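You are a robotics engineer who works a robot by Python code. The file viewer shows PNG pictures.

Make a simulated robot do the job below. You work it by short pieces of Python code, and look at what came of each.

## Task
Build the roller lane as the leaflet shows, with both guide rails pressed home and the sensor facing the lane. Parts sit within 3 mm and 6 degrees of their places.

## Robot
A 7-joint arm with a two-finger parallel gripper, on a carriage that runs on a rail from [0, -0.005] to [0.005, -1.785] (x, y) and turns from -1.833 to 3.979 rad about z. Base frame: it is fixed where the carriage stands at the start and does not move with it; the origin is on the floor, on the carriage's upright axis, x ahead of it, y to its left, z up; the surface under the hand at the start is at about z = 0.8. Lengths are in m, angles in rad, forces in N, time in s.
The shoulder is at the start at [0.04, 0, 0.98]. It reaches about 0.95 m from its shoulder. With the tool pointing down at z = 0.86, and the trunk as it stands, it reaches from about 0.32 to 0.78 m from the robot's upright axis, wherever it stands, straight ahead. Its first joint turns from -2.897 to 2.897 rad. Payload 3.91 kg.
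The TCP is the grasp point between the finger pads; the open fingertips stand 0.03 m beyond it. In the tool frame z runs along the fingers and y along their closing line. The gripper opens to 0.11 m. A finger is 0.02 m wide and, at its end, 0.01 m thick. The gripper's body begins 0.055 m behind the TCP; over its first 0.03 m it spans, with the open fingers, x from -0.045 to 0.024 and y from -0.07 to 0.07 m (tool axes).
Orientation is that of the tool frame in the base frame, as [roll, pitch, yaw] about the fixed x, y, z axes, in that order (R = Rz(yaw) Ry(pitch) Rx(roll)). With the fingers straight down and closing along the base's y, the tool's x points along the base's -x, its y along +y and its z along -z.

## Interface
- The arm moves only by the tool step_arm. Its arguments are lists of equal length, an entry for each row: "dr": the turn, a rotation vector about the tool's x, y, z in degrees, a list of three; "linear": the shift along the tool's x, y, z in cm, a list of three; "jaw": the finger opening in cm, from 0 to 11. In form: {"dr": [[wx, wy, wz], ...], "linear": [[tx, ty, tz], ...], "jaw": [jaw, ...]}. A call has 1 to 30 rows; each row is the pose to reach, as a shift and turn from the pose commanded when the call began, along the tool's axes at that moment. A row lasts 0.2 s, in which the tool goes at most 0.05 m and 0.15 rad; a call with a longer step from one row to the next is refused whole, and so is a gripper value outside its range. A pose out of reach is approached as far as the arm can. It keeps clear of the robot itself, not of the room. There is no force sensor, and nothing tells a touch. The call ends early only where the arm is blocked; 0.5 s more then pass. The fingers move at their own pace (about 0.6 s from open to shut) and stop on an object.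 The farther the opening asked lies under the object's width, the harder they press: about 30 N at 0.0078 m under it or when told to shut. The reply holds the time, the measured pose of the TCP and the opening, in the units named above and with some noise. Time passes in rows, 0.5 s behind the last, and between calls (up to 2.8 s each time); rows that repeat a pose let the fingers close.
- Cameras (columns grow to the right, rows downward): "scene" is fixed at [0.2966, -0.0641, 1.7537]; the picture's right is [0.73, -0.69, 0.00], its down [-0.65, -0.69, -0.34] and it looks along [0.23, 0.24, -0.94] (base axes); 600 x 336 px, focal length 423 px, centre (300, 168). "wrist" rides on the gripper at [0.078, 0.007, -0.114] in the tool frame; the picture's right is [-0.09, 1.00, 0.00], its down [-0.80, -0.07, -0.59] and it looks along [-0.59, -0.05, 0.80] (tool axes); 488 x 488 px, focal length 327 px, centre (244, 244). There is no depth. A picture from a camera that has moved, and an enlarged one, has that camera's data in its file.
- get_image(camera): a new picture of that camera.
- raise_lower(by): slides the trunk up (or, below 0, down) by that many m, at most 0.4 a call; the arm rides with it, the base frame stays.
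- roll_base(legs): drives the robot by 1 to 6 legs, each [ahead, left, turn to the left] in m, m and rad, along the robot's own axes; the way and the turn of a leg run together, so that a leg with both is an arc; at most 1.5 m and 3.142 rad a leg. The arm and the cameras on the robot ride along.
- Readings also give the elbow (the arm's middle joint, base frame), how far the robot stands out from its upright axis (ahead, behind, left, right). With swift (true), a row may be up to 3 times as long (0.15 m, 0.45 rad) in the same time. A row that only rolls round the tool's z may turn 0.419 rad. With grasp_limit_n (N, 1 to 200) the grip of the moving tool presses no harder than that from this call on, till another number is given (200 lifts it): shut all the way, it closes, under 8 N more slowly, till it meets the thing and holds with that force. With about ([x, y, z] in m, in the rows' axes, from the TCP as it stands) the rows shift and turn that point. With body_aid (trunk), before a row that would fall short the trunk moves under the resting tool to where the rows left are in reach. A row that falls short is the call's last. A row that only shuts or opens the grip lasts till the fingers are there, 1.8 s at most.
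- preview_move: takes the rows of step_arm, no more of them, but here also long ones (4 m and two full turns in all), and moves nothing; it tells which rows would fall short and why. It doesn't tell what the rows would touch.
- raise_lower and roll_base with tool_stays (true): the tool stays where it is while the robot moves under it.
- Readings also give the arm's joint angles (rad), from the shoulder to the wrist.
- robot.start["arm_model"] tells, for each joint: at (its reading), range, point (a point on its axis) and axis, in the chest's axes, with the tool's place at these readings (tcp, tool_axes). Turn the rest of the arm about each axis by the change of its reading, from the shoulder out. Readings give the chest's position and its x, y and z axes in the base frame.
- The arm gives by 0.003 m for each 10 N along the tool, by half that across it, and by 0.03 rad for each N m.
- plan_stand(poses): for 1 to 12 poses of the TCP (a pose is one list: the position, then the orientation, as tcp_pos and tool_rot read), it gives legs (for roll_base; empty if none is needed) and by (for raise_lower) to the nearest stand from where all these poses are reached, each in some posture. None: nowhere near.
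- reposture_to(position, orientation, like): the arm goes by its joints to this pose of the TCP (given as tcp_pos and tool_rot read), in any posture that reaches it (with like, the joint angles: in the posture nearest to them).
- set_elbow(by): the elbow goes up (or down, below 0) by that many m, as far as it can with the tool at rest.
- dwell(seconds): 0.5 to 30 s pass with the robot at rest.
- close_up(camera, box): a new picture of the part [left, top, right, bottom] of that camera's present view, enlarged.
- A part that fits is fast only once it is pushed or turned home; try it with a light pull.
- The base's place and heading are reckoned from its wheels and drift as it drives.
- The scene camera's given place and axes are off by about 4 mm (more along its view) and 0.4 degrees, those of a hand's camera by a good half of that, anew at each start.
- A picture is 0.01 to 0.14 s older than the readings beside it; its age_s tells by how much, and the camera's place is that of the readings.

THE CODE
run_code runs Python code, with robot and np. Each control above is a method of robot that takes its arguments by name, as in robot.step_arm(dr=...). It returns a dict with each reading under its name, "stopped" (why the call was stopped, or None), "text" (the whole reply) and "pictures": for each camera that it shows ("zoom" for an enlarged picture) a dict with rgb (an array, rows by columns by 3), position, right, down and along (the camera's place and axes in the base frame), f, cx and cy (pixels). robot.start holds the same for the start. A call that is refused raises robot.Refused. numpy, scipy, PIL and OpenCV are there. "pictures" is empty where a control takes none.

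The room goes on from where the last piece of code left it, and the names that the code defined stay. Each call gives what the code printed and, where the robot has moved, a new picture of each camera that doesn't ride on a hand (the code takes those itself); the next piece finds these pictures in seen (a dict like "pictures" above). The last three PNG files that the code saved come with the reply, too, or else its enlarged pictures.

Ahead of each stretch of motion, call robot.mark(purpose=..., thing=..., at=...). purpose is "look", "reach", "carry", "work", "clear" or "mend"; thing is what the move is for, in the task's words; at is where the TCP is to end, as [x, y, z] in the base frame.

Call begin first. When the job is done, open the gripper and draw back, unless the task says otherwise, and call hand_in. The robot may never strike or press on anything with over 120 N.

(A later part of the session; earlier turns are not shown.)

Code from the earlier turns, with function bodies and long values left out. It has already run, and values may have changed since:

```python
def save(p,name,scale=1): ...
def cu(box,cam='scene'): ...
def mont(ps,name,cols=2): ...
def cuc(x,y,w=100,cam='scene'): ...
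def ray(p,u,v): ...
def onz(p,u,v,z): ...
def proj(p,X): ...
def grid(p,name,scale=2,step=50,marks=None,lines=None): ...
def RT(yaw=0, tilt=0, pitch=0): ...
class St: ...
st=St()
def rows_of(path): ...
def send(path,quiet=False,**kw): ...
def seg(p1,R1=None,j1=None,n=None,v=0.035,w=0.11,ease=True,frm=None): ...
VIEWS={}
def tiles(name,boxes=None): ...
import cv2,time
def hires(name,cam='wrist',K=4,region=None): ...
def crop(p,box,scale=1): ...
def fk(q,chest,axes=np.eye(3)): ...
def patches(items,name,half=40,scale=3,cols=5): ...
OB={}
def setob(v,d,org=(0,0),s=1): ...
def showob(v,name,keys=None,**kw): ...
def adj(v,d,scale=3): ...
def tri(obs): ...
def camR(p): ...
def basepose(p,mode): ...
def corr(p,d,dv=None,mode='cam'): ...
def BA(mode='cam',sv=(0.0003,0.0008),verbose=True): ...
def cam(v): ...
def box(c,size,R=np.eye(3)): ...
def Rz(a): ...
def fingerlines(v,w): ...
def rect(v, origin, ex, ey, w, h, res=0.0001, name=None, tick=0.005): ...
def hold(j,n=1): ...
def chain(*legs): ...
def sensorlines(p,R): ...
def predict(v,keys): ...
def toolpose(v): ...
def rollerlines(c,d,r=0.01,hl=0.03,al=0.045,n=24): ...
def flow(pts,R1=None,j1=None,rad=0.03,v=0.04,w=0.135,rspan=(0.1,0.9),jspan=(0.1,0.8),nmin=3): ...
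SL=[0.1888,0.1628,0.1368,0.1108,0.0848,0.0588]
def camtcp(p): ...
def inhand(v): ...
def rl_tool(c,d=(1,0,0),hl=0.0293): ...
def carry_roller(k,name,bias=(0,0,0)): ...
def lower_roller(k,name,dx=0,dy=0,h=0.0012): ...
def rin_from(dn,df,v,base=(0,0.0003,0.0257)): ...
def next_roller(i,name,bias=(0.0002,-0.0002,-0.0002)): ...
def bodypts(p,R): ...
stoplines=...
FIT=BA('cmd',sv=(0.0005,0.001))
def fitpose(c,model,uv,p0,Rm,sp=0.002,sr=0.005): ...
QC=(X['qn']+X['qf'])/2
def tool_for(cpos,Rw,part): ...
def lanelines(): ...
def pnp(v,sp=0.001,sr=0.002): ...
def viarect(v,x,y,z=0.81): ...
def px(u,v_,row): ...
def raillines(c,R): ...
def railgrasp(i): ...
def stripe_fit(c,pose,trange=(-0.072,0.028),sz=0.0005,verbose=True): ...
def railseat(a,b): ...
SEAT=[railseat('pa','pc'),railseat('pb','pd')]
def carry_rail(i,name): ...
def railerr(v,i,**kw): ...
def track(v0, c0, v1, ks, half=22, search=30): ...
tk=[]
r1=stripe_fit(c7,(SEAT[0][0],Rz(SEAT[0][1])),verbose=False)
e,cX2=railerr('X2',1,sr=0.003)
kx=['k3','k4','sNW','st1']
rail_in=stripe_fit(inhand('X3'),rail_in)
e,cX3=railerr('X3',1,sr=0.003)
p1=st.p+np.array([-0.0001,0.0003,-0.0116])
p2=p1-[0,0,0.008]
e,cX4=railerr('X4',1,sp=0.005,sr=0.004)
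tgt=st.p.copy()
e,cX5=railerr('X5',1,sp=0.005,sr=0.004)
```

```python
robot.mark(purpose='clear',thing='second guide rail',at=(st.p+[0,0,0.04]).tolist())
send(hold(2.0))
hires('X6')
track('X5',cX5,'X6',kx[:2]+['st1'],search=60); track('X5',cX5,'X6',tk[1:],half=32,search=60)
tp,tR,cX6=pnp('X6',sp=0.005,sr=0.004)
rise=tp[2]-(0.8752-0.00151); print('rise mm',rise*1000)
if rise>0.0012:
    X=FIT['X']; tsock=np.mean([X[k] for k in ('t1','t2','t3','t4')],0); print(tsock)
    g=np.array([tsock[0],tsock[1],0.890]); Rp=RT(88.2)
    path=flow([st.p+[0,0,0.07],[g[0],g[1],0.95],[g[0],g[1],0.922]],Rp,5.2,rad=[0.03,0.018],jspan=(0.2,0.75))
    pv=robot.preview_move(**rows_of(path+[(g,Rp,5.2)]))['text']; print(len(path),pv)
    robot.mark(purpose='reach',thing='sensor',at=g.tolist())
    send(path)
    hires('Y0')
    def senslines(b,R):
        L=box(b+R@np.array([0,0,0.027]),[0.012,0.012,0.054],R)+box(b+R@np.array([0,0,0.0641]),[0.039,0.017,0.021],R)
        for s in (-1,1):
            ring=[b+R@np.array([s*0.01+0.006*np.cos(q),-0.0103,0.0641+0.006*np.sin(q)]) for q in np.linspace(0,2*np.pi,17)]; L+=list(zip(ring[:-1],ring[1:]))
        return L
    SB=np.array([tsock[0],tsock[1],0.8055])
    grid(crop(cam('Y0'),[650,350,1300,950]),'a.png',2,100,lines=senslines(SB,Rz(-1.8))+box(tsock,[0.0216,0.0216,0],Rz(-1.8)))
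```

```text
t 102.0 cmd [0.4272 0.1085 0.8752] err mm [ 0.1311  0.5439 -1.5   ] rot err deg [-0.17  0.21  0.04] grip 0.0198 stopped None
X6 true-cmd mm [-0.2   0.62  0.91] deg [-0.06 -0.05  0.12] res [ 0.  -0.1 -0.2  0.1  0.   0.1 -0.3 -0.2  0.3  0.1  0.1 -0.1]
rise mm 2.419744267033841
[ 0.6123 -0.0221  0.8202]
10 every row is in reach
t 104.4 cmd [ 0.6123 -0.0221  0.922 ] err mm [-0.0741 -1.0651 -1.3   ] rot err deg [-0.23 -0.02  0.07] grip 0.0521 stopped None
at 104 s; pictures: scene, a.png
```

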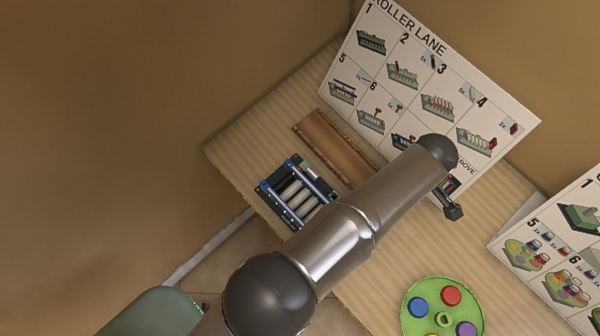

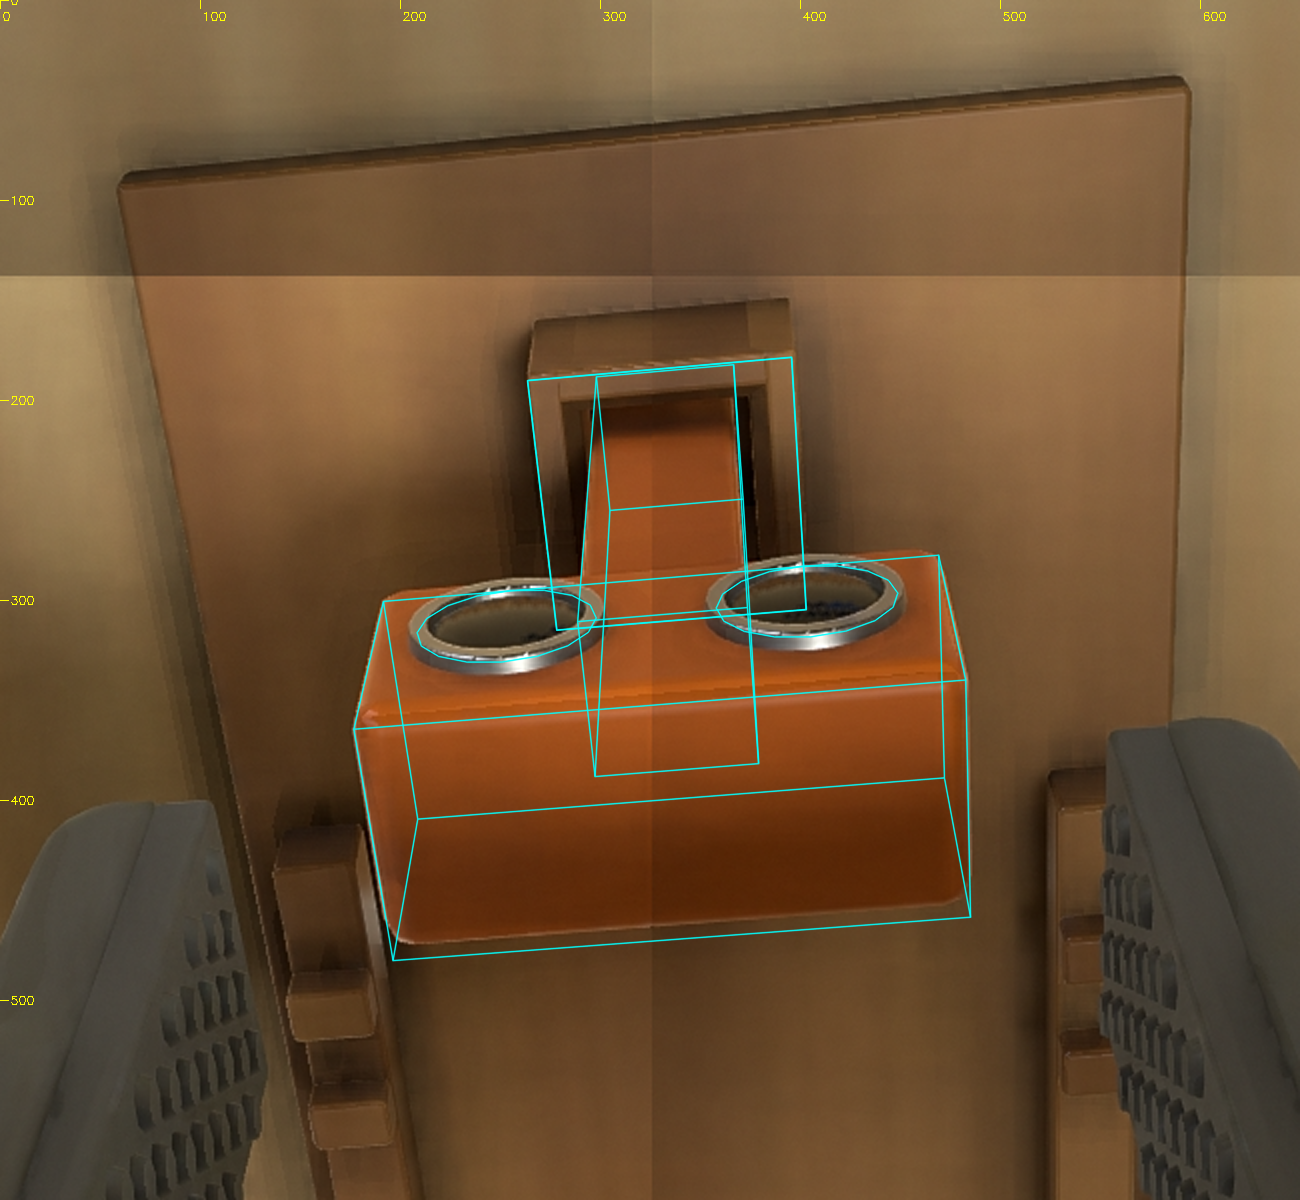

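```python
g2=g+np.array([0,-0.0003,0])
send(seg(g2,Rp,5.0,n=3))
send(hold(3.0),grasp_limit_n=30)
hires('Y1',region=[122,61,366,305])
sens_in=(st.R.T@(SB-st.p),st.R.T@Rz(-1.8)); print(sens_in)
mont([grid(crop(inhand(v),[750,450,1200,1000]),None,2,100,lines=senslines(*sens_in)) for v in ('E','Y1')],'a.png')
```

```text
t 105.3 cmd [ 0.6123 -0.0224  0.89  ] err mm [-0.8741  0.1349  0.4   ] rot err deg [-0.23 -0.08  0.07] grip 0.0507 stopped None
t 105.8 cmd [ 0.6123 -0.0224  0.89  ] err mm [-0.8741  0.1349  0.4   ] rot err deg [-0.29 -0.08  0.07] grip 0.039 stopped None
(array([-0.0003,  0.    ,  0.0845]), array([[ 0., -1.,  0.],
       [-1., -0.,  0.],
       [ 0.,  0., -1.]]))
at 106 s; pictures: scene, a.png
```

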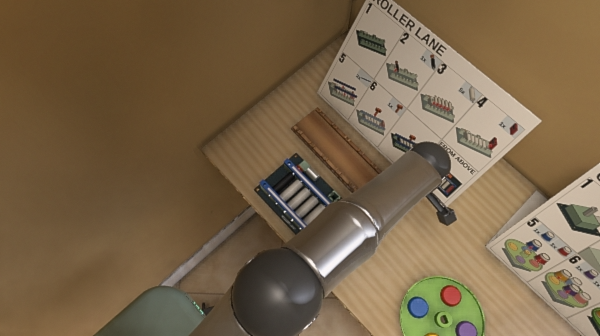

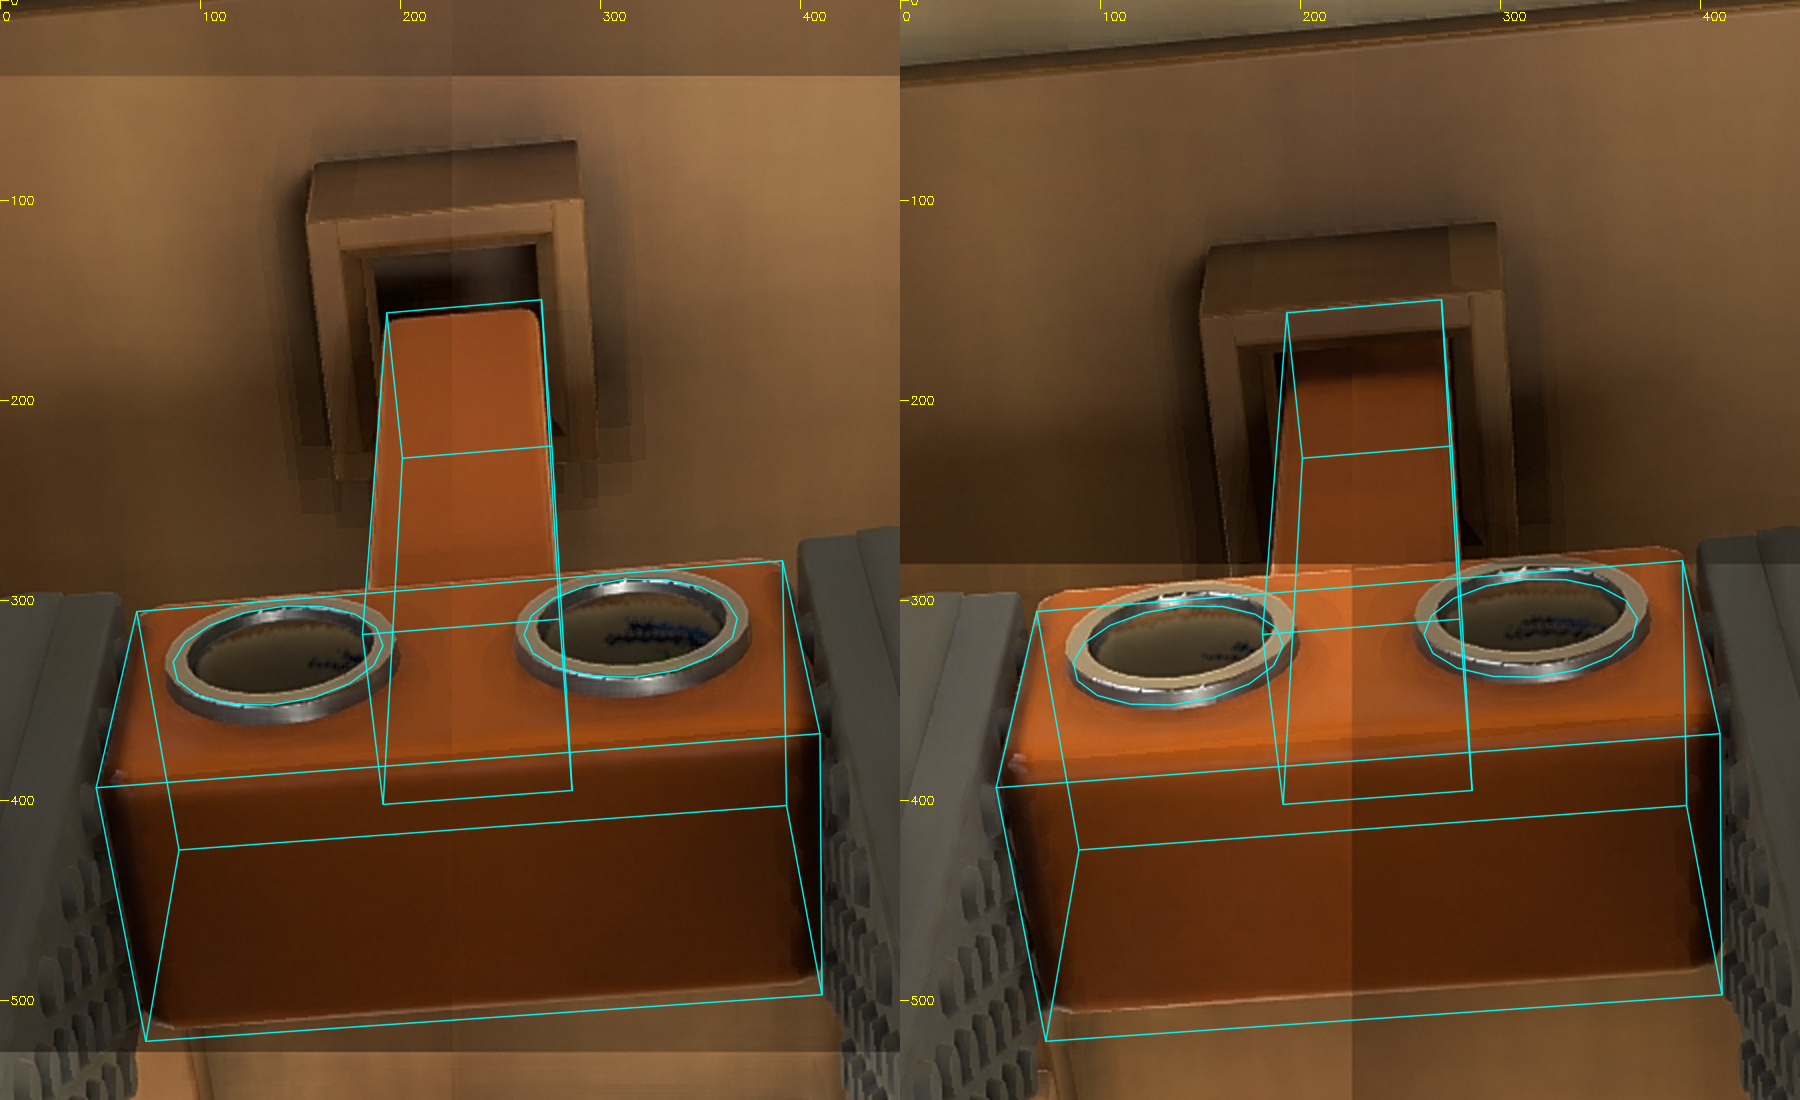

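```python
sens_in=(np.array([0.0,-0.0001,0.0858]),sens_in[1])
KC=np.mean([X[k] for k in ('k1','k2','k3','k4')],0); print(KC)
Rw=Rz(-90+0.1)
ph,Rq=tool_for([KC[0],KC[1],0.8305],Rw,sens_in); pf,_=tool_for([KC[0],KC[1],0.8064],Rw,sens_in)
print('eyes will face',Rw@np.array([0,-1,0]))
path=flow([st.p+[0,0,0.05],[ph[0],ph[1],0.94],ph],Rq,rad=[0.02,0.014],rspan=(0.17,0.86))
for p,R,j in path: print((p+R@sens_in[0]).round(3))
pv=robot.preview_move(**rows_of(path+[(pf,Rq,3.0)]))['text']; print(len(path),pv)
if 'every row is in reach' in pv:
    robot.mark(purpose='carry',thing='sensor',at=pf.tolist())
    send(path)
    hires('Y2')
    L=senslines(st.p+st.R@sens_in[0],st.R@sens_in[1])+box(KC,[0.0209,0.0209,0])+raillines(*r1)
    grid(crop(cam('Y2'),[650,300,1300,950]),'a.png',2,100,lines=L)
    save(crop(VIEWS['Y2'],[0,0,1952,1220],0.65),'b.png')
```

```text
[0.528  0.0868 0.8243]
eyes will face [-1.     -0.0017  0.    ]
[ 0.612 -0.022  0.815]
[ 0.612 -0.022  0.837]
[ 0.608 -0.017  0.851]
[ 0.601 -0.007  0.854]
[0.594 0.001 0.854]
[0.588 0.009 0.854]
[0.582 0.017 0.854]
[0.576 0.024 0.854]
[0.57  0.032 0.854]
[0.565 0.039 0.854]
[0.558 0.047 0.854]
[0.552 0.056 0.854]
[0.545 0.065 0.854]
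[0.536 0.077 0.854]
[0.528 0.087 0.841]
[0.528 0.087 0.83 ]
16 every row is in reach
t 109.4 cmd [0.528  0.0869 0.9163] err mm [ 0.2228 -0.3329 -0.7   ] rot err deg [ 0.03 -0.23 -0.01] grip 0.039 stopped None
at 109 s; pictures: scene, a.png, b.png
```

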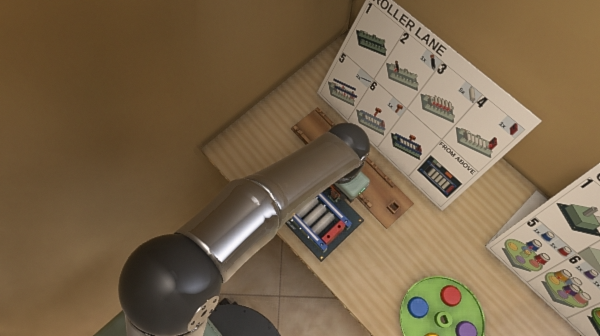

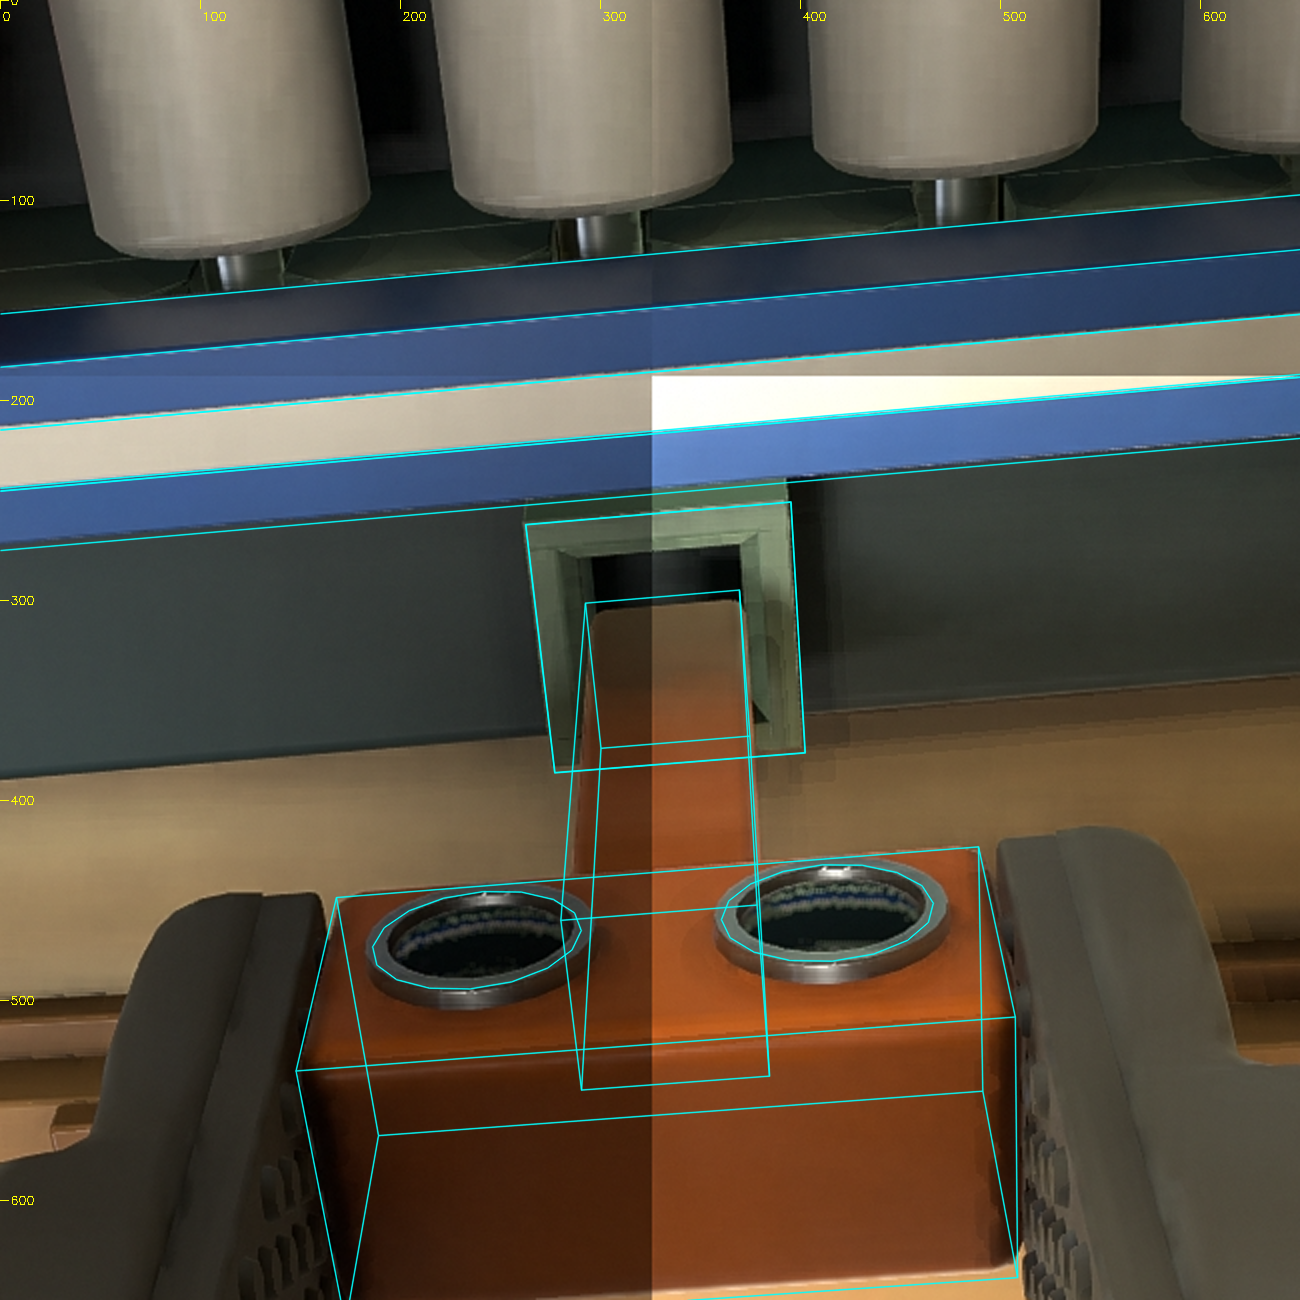

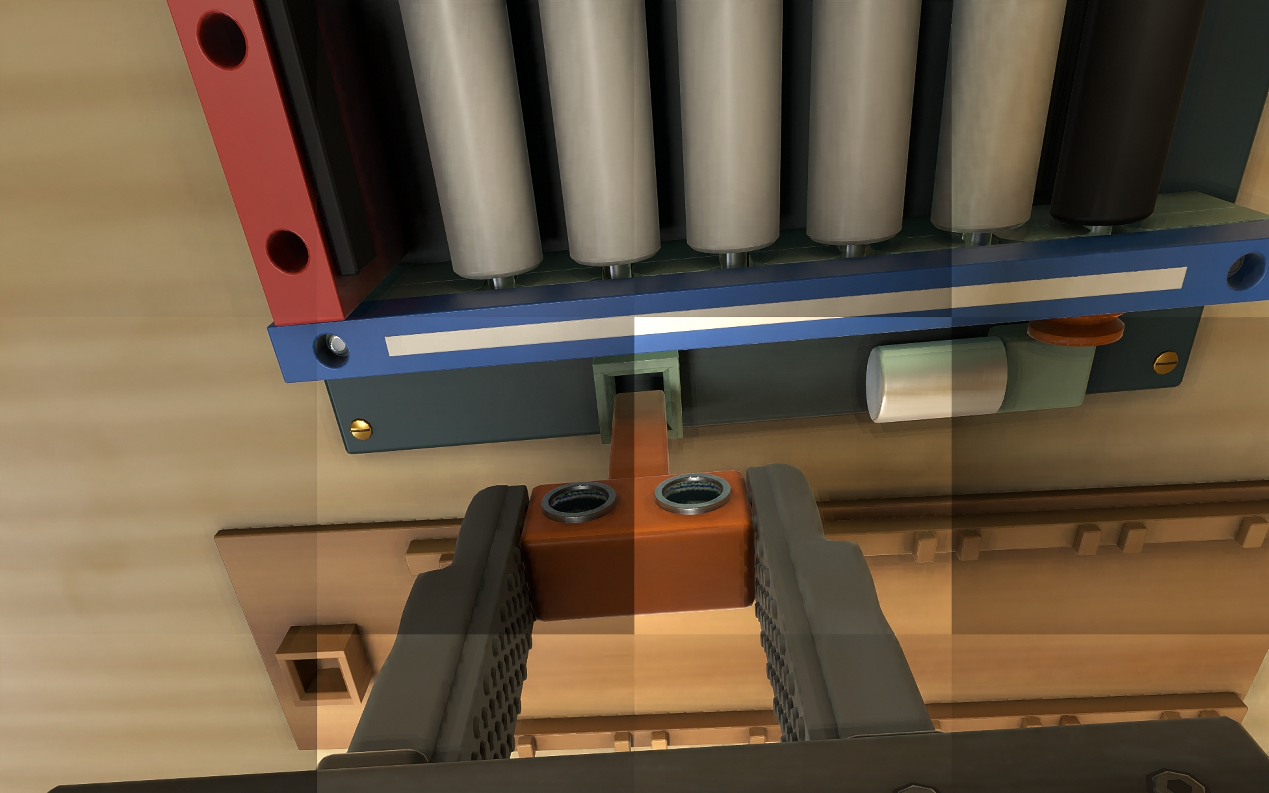

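```python
p1=st.p+np.array([-0.0001,-0.0004,-0.004]); p2=p1.copy(); p2[2]=pf[2]-0.004
send(chain(dict(p1=p1,n=1),dict(p1=p2,n=5)))
hires('Y3')
kk=['sNE','sNW','st1']
predict('Y2',kk+['k1','k2']); predict('Y3',kk)
patches([(v+' '+k,VIEWS[v],OB[(v,k)]) for (v,k) in OB if v in ('Y2','Y3')],'b.png')
L=senslines(st.p+st.R@sens_in[0],st.R@sens_in[1])+box(KC,[0.0209,0.0209,0])+raillines(*r1)
grid(crop(cam('Y3'),[650,300,1300,950]),'a.png',2,100,lines=L)
```

```text
t 110.8 cmd [0.5279 0.0865 0.8882] err mm [-0.4772 -1.5329  2.1   ] rot err deg [ 0.03 -0.23 -0.01] grip 0.039 stopped None
at 111 s; pictures: scene, b.png, a.png
```

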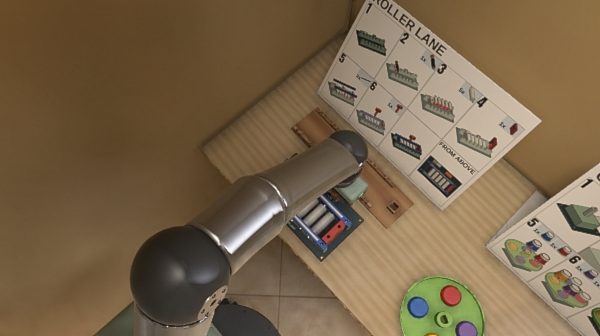

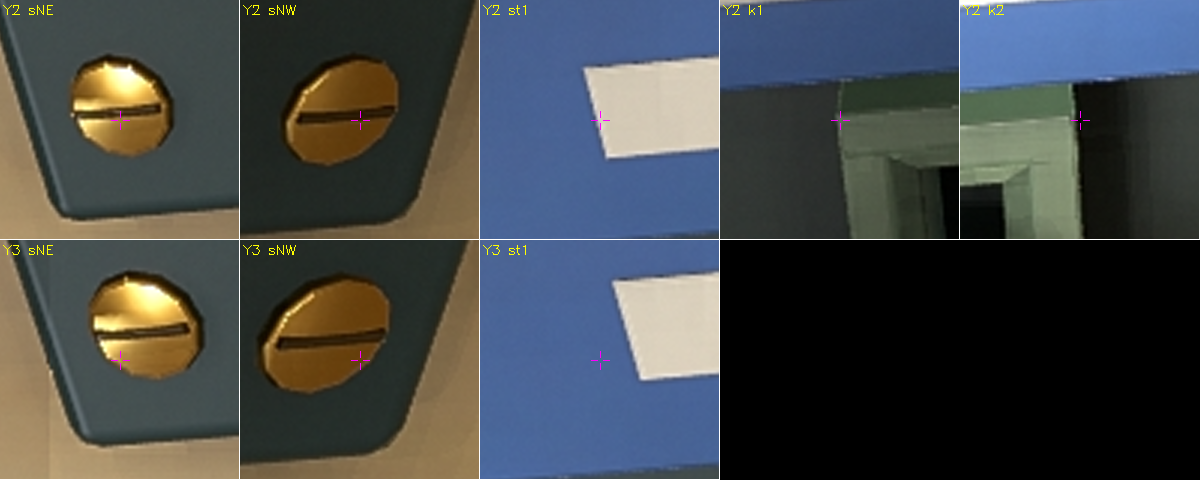

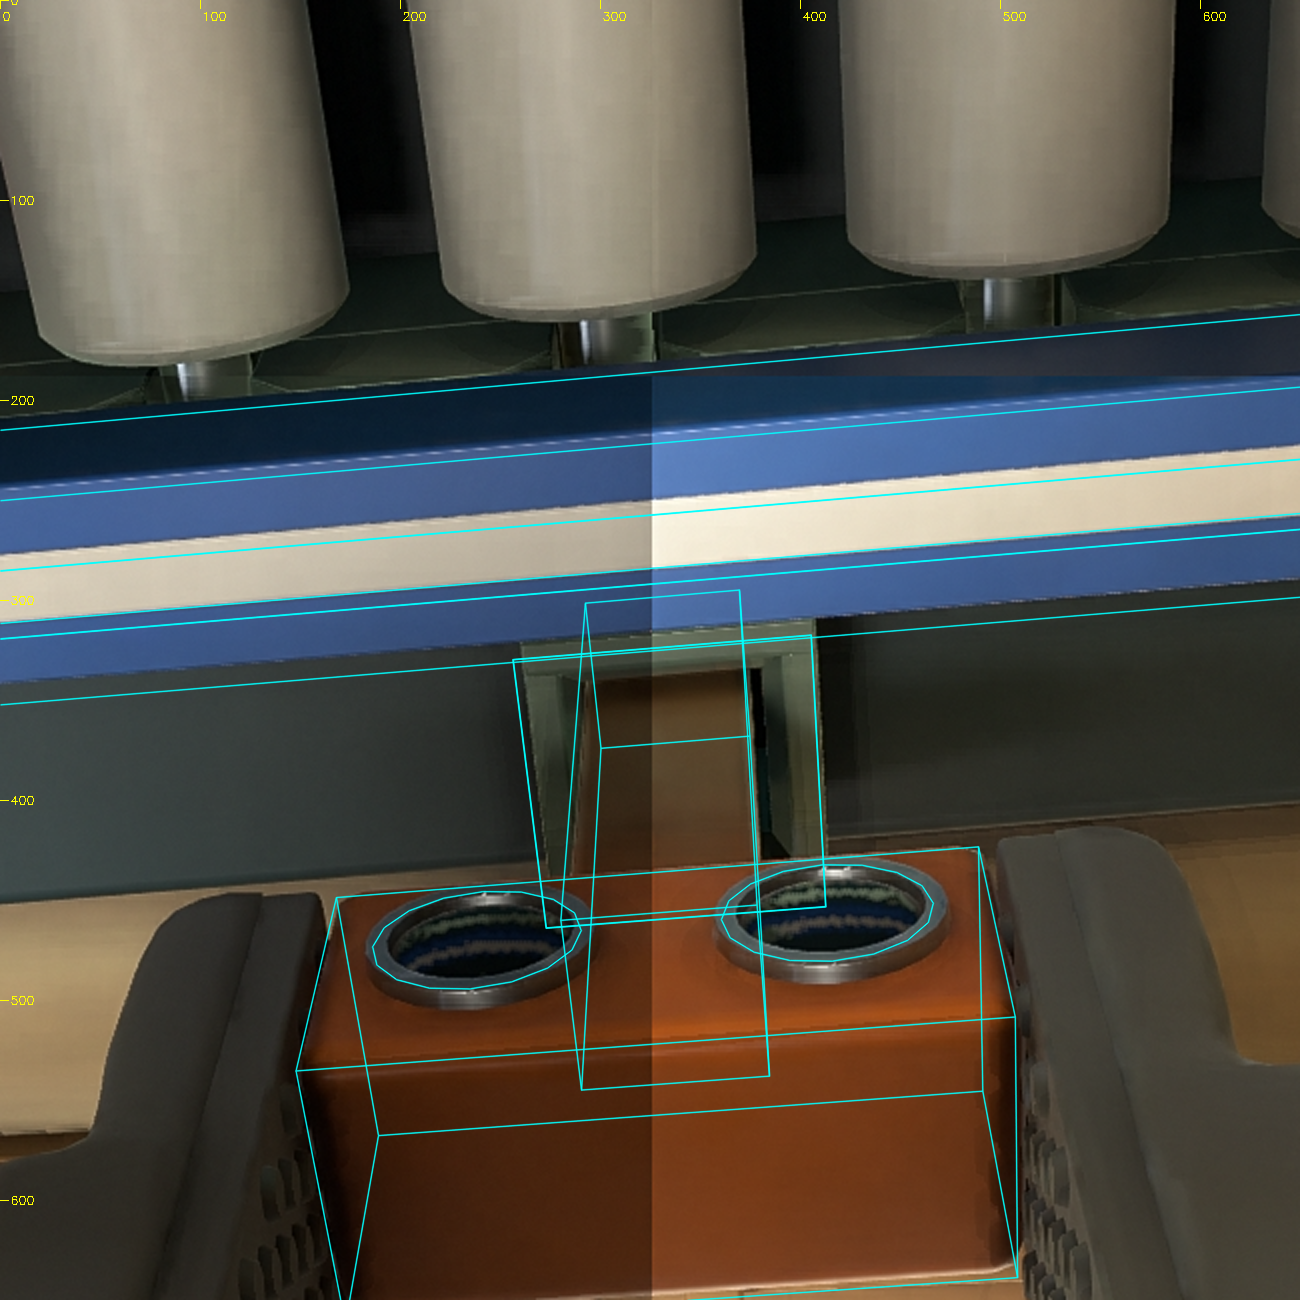

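```python
adj('Y3',dict(sNE=(21,-28),sNW=(-30,-22),st1=(26,-29)))
tp,tR,cY3=pnp('Y3',sp=0.004,sr=0.003)
foot=tp+tR@sens_in[0]; print('foot',foot,(foot-KC)*1000,'eyes',(tR@sens_in[1])@np.array([0,-1,0]))
print('eye height now',foot[2]+0.0641,' standing on the plate at the start',X['e1'][2])
```

```text
Y3 true-cmd mm [-0.06 -0.13  3.18] deg [-0.04 -0.05  0.02] res [-0.1  0.3  0.  -0.   0.1 -0.2]
foot [0.5279 0.0862 0.8056] [ -0.0854  -0.592  -18.7483] eyes [-1.     -0.0021 -0.0008]
eye height now 0.8696837831660432  standing on the plate at the start 0.869676826696095
at 111 s; pictures: none, as the robot has not moved
```

```python
end=np.array([0.47,-0.12,1.0])
robot.mark(purpose='clear',thing='sensor',at=end.tolist())
send([(st.p+[0,0,0.002],st.R.copy(),5.4)],quiet=True)
send(flow([st.p+[0,0,0.075],end],RT(10),8.0,rad=0.035,rspan=(0.3,0.95),jspan=(0.25,0.9)))
hires('Z0')
Zf=dict(cu([245,145,375,265]),cam='scene'); save(Zf,'a.png',2)
save(crop(VIEWS['Z0'],[1150,150,1952,1150],1.2),'b.png')
Za=dict(cuc(292,180,90),cam='scene'); Zb=dict(cuc(328,222,100),cam='scene')
L=sum([rollerlines(np.array([0.464,y-0.0002,0.8295]),[1,0,0],hl=0.0293) for y in SL],[])+raillines(SEAT[0][0],Rz(SEAT[0][1]))+raillines(SEAT[1][0],Rz(SEAT[1][1]))+stoplines(np.r_[QC[:2],0.8064],Rz(0.1))+senslines(np.r_[KC[:2],0.8056],Rz(-89.9))
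mont([grid(cam(z),None,2,0,lines=L) for z in (Za,Zb)],'c.png',1)
```

```text
t 114.0 cmd [ 0.47 -0.12  1.  ] err mm [-1.5  0.8  0.3] rot err deg [ 0.39 -0.05 -0.11] grip 0.0794 stopped None
at 114 s; pictures: scene, a.png, b.png, c.png
```

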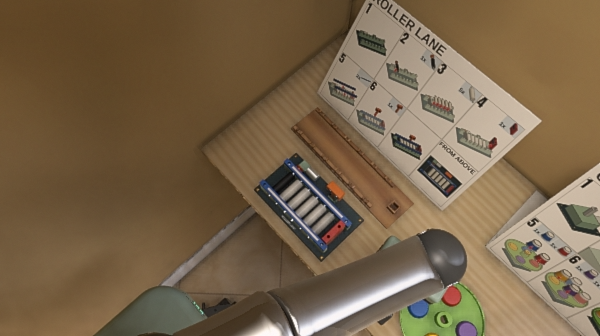

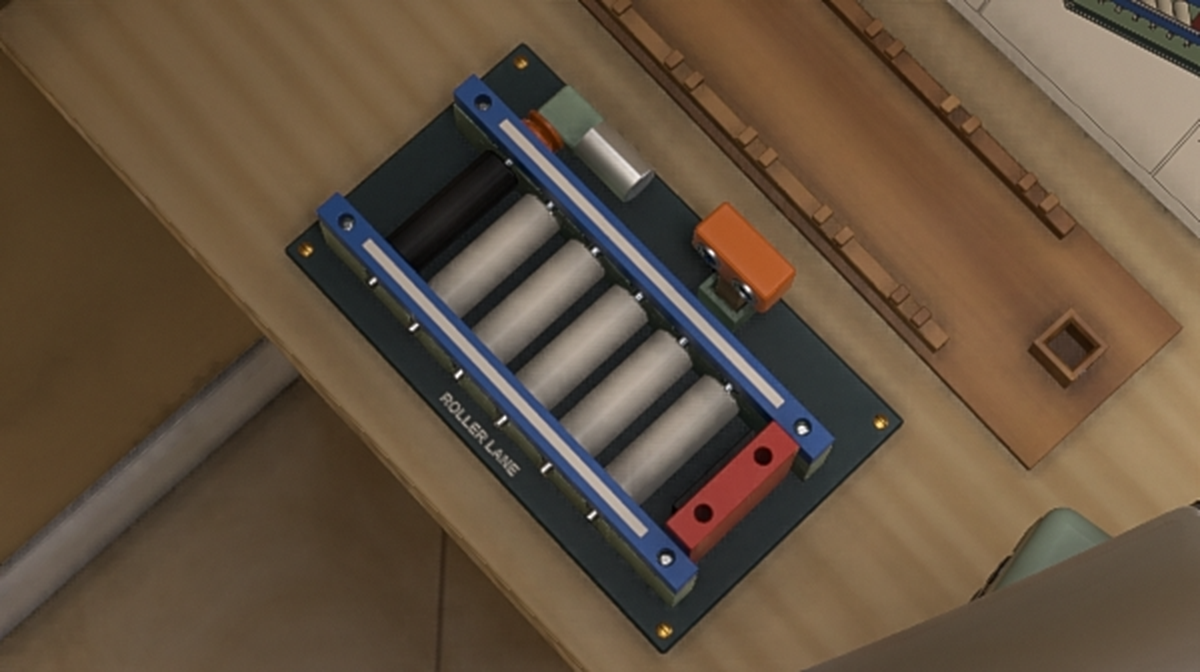

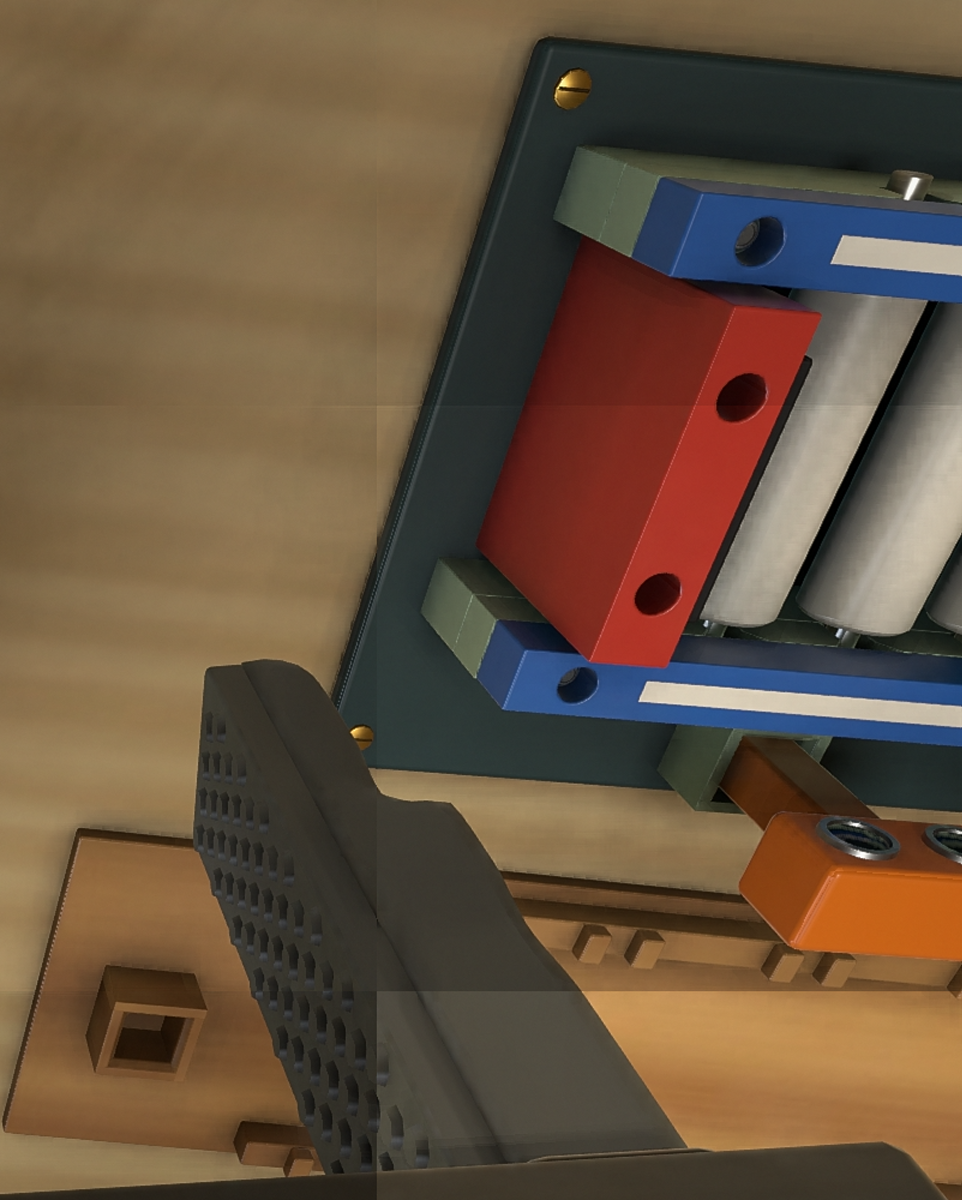

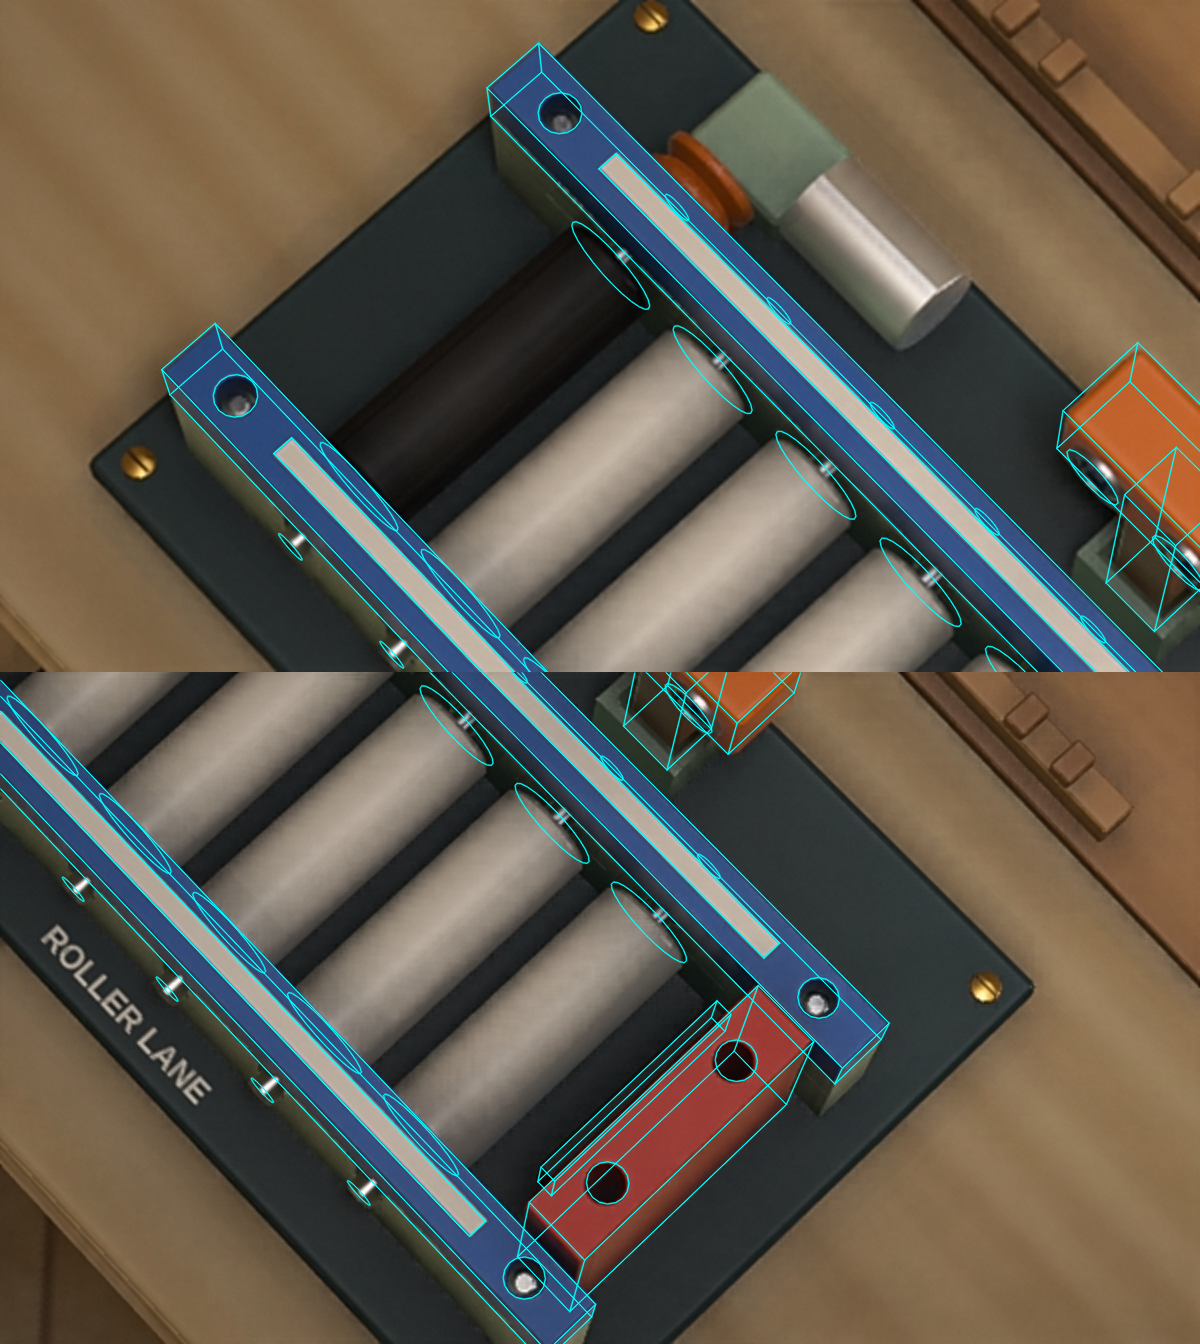

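Request:
hand_in()

```text
Handed in.
```

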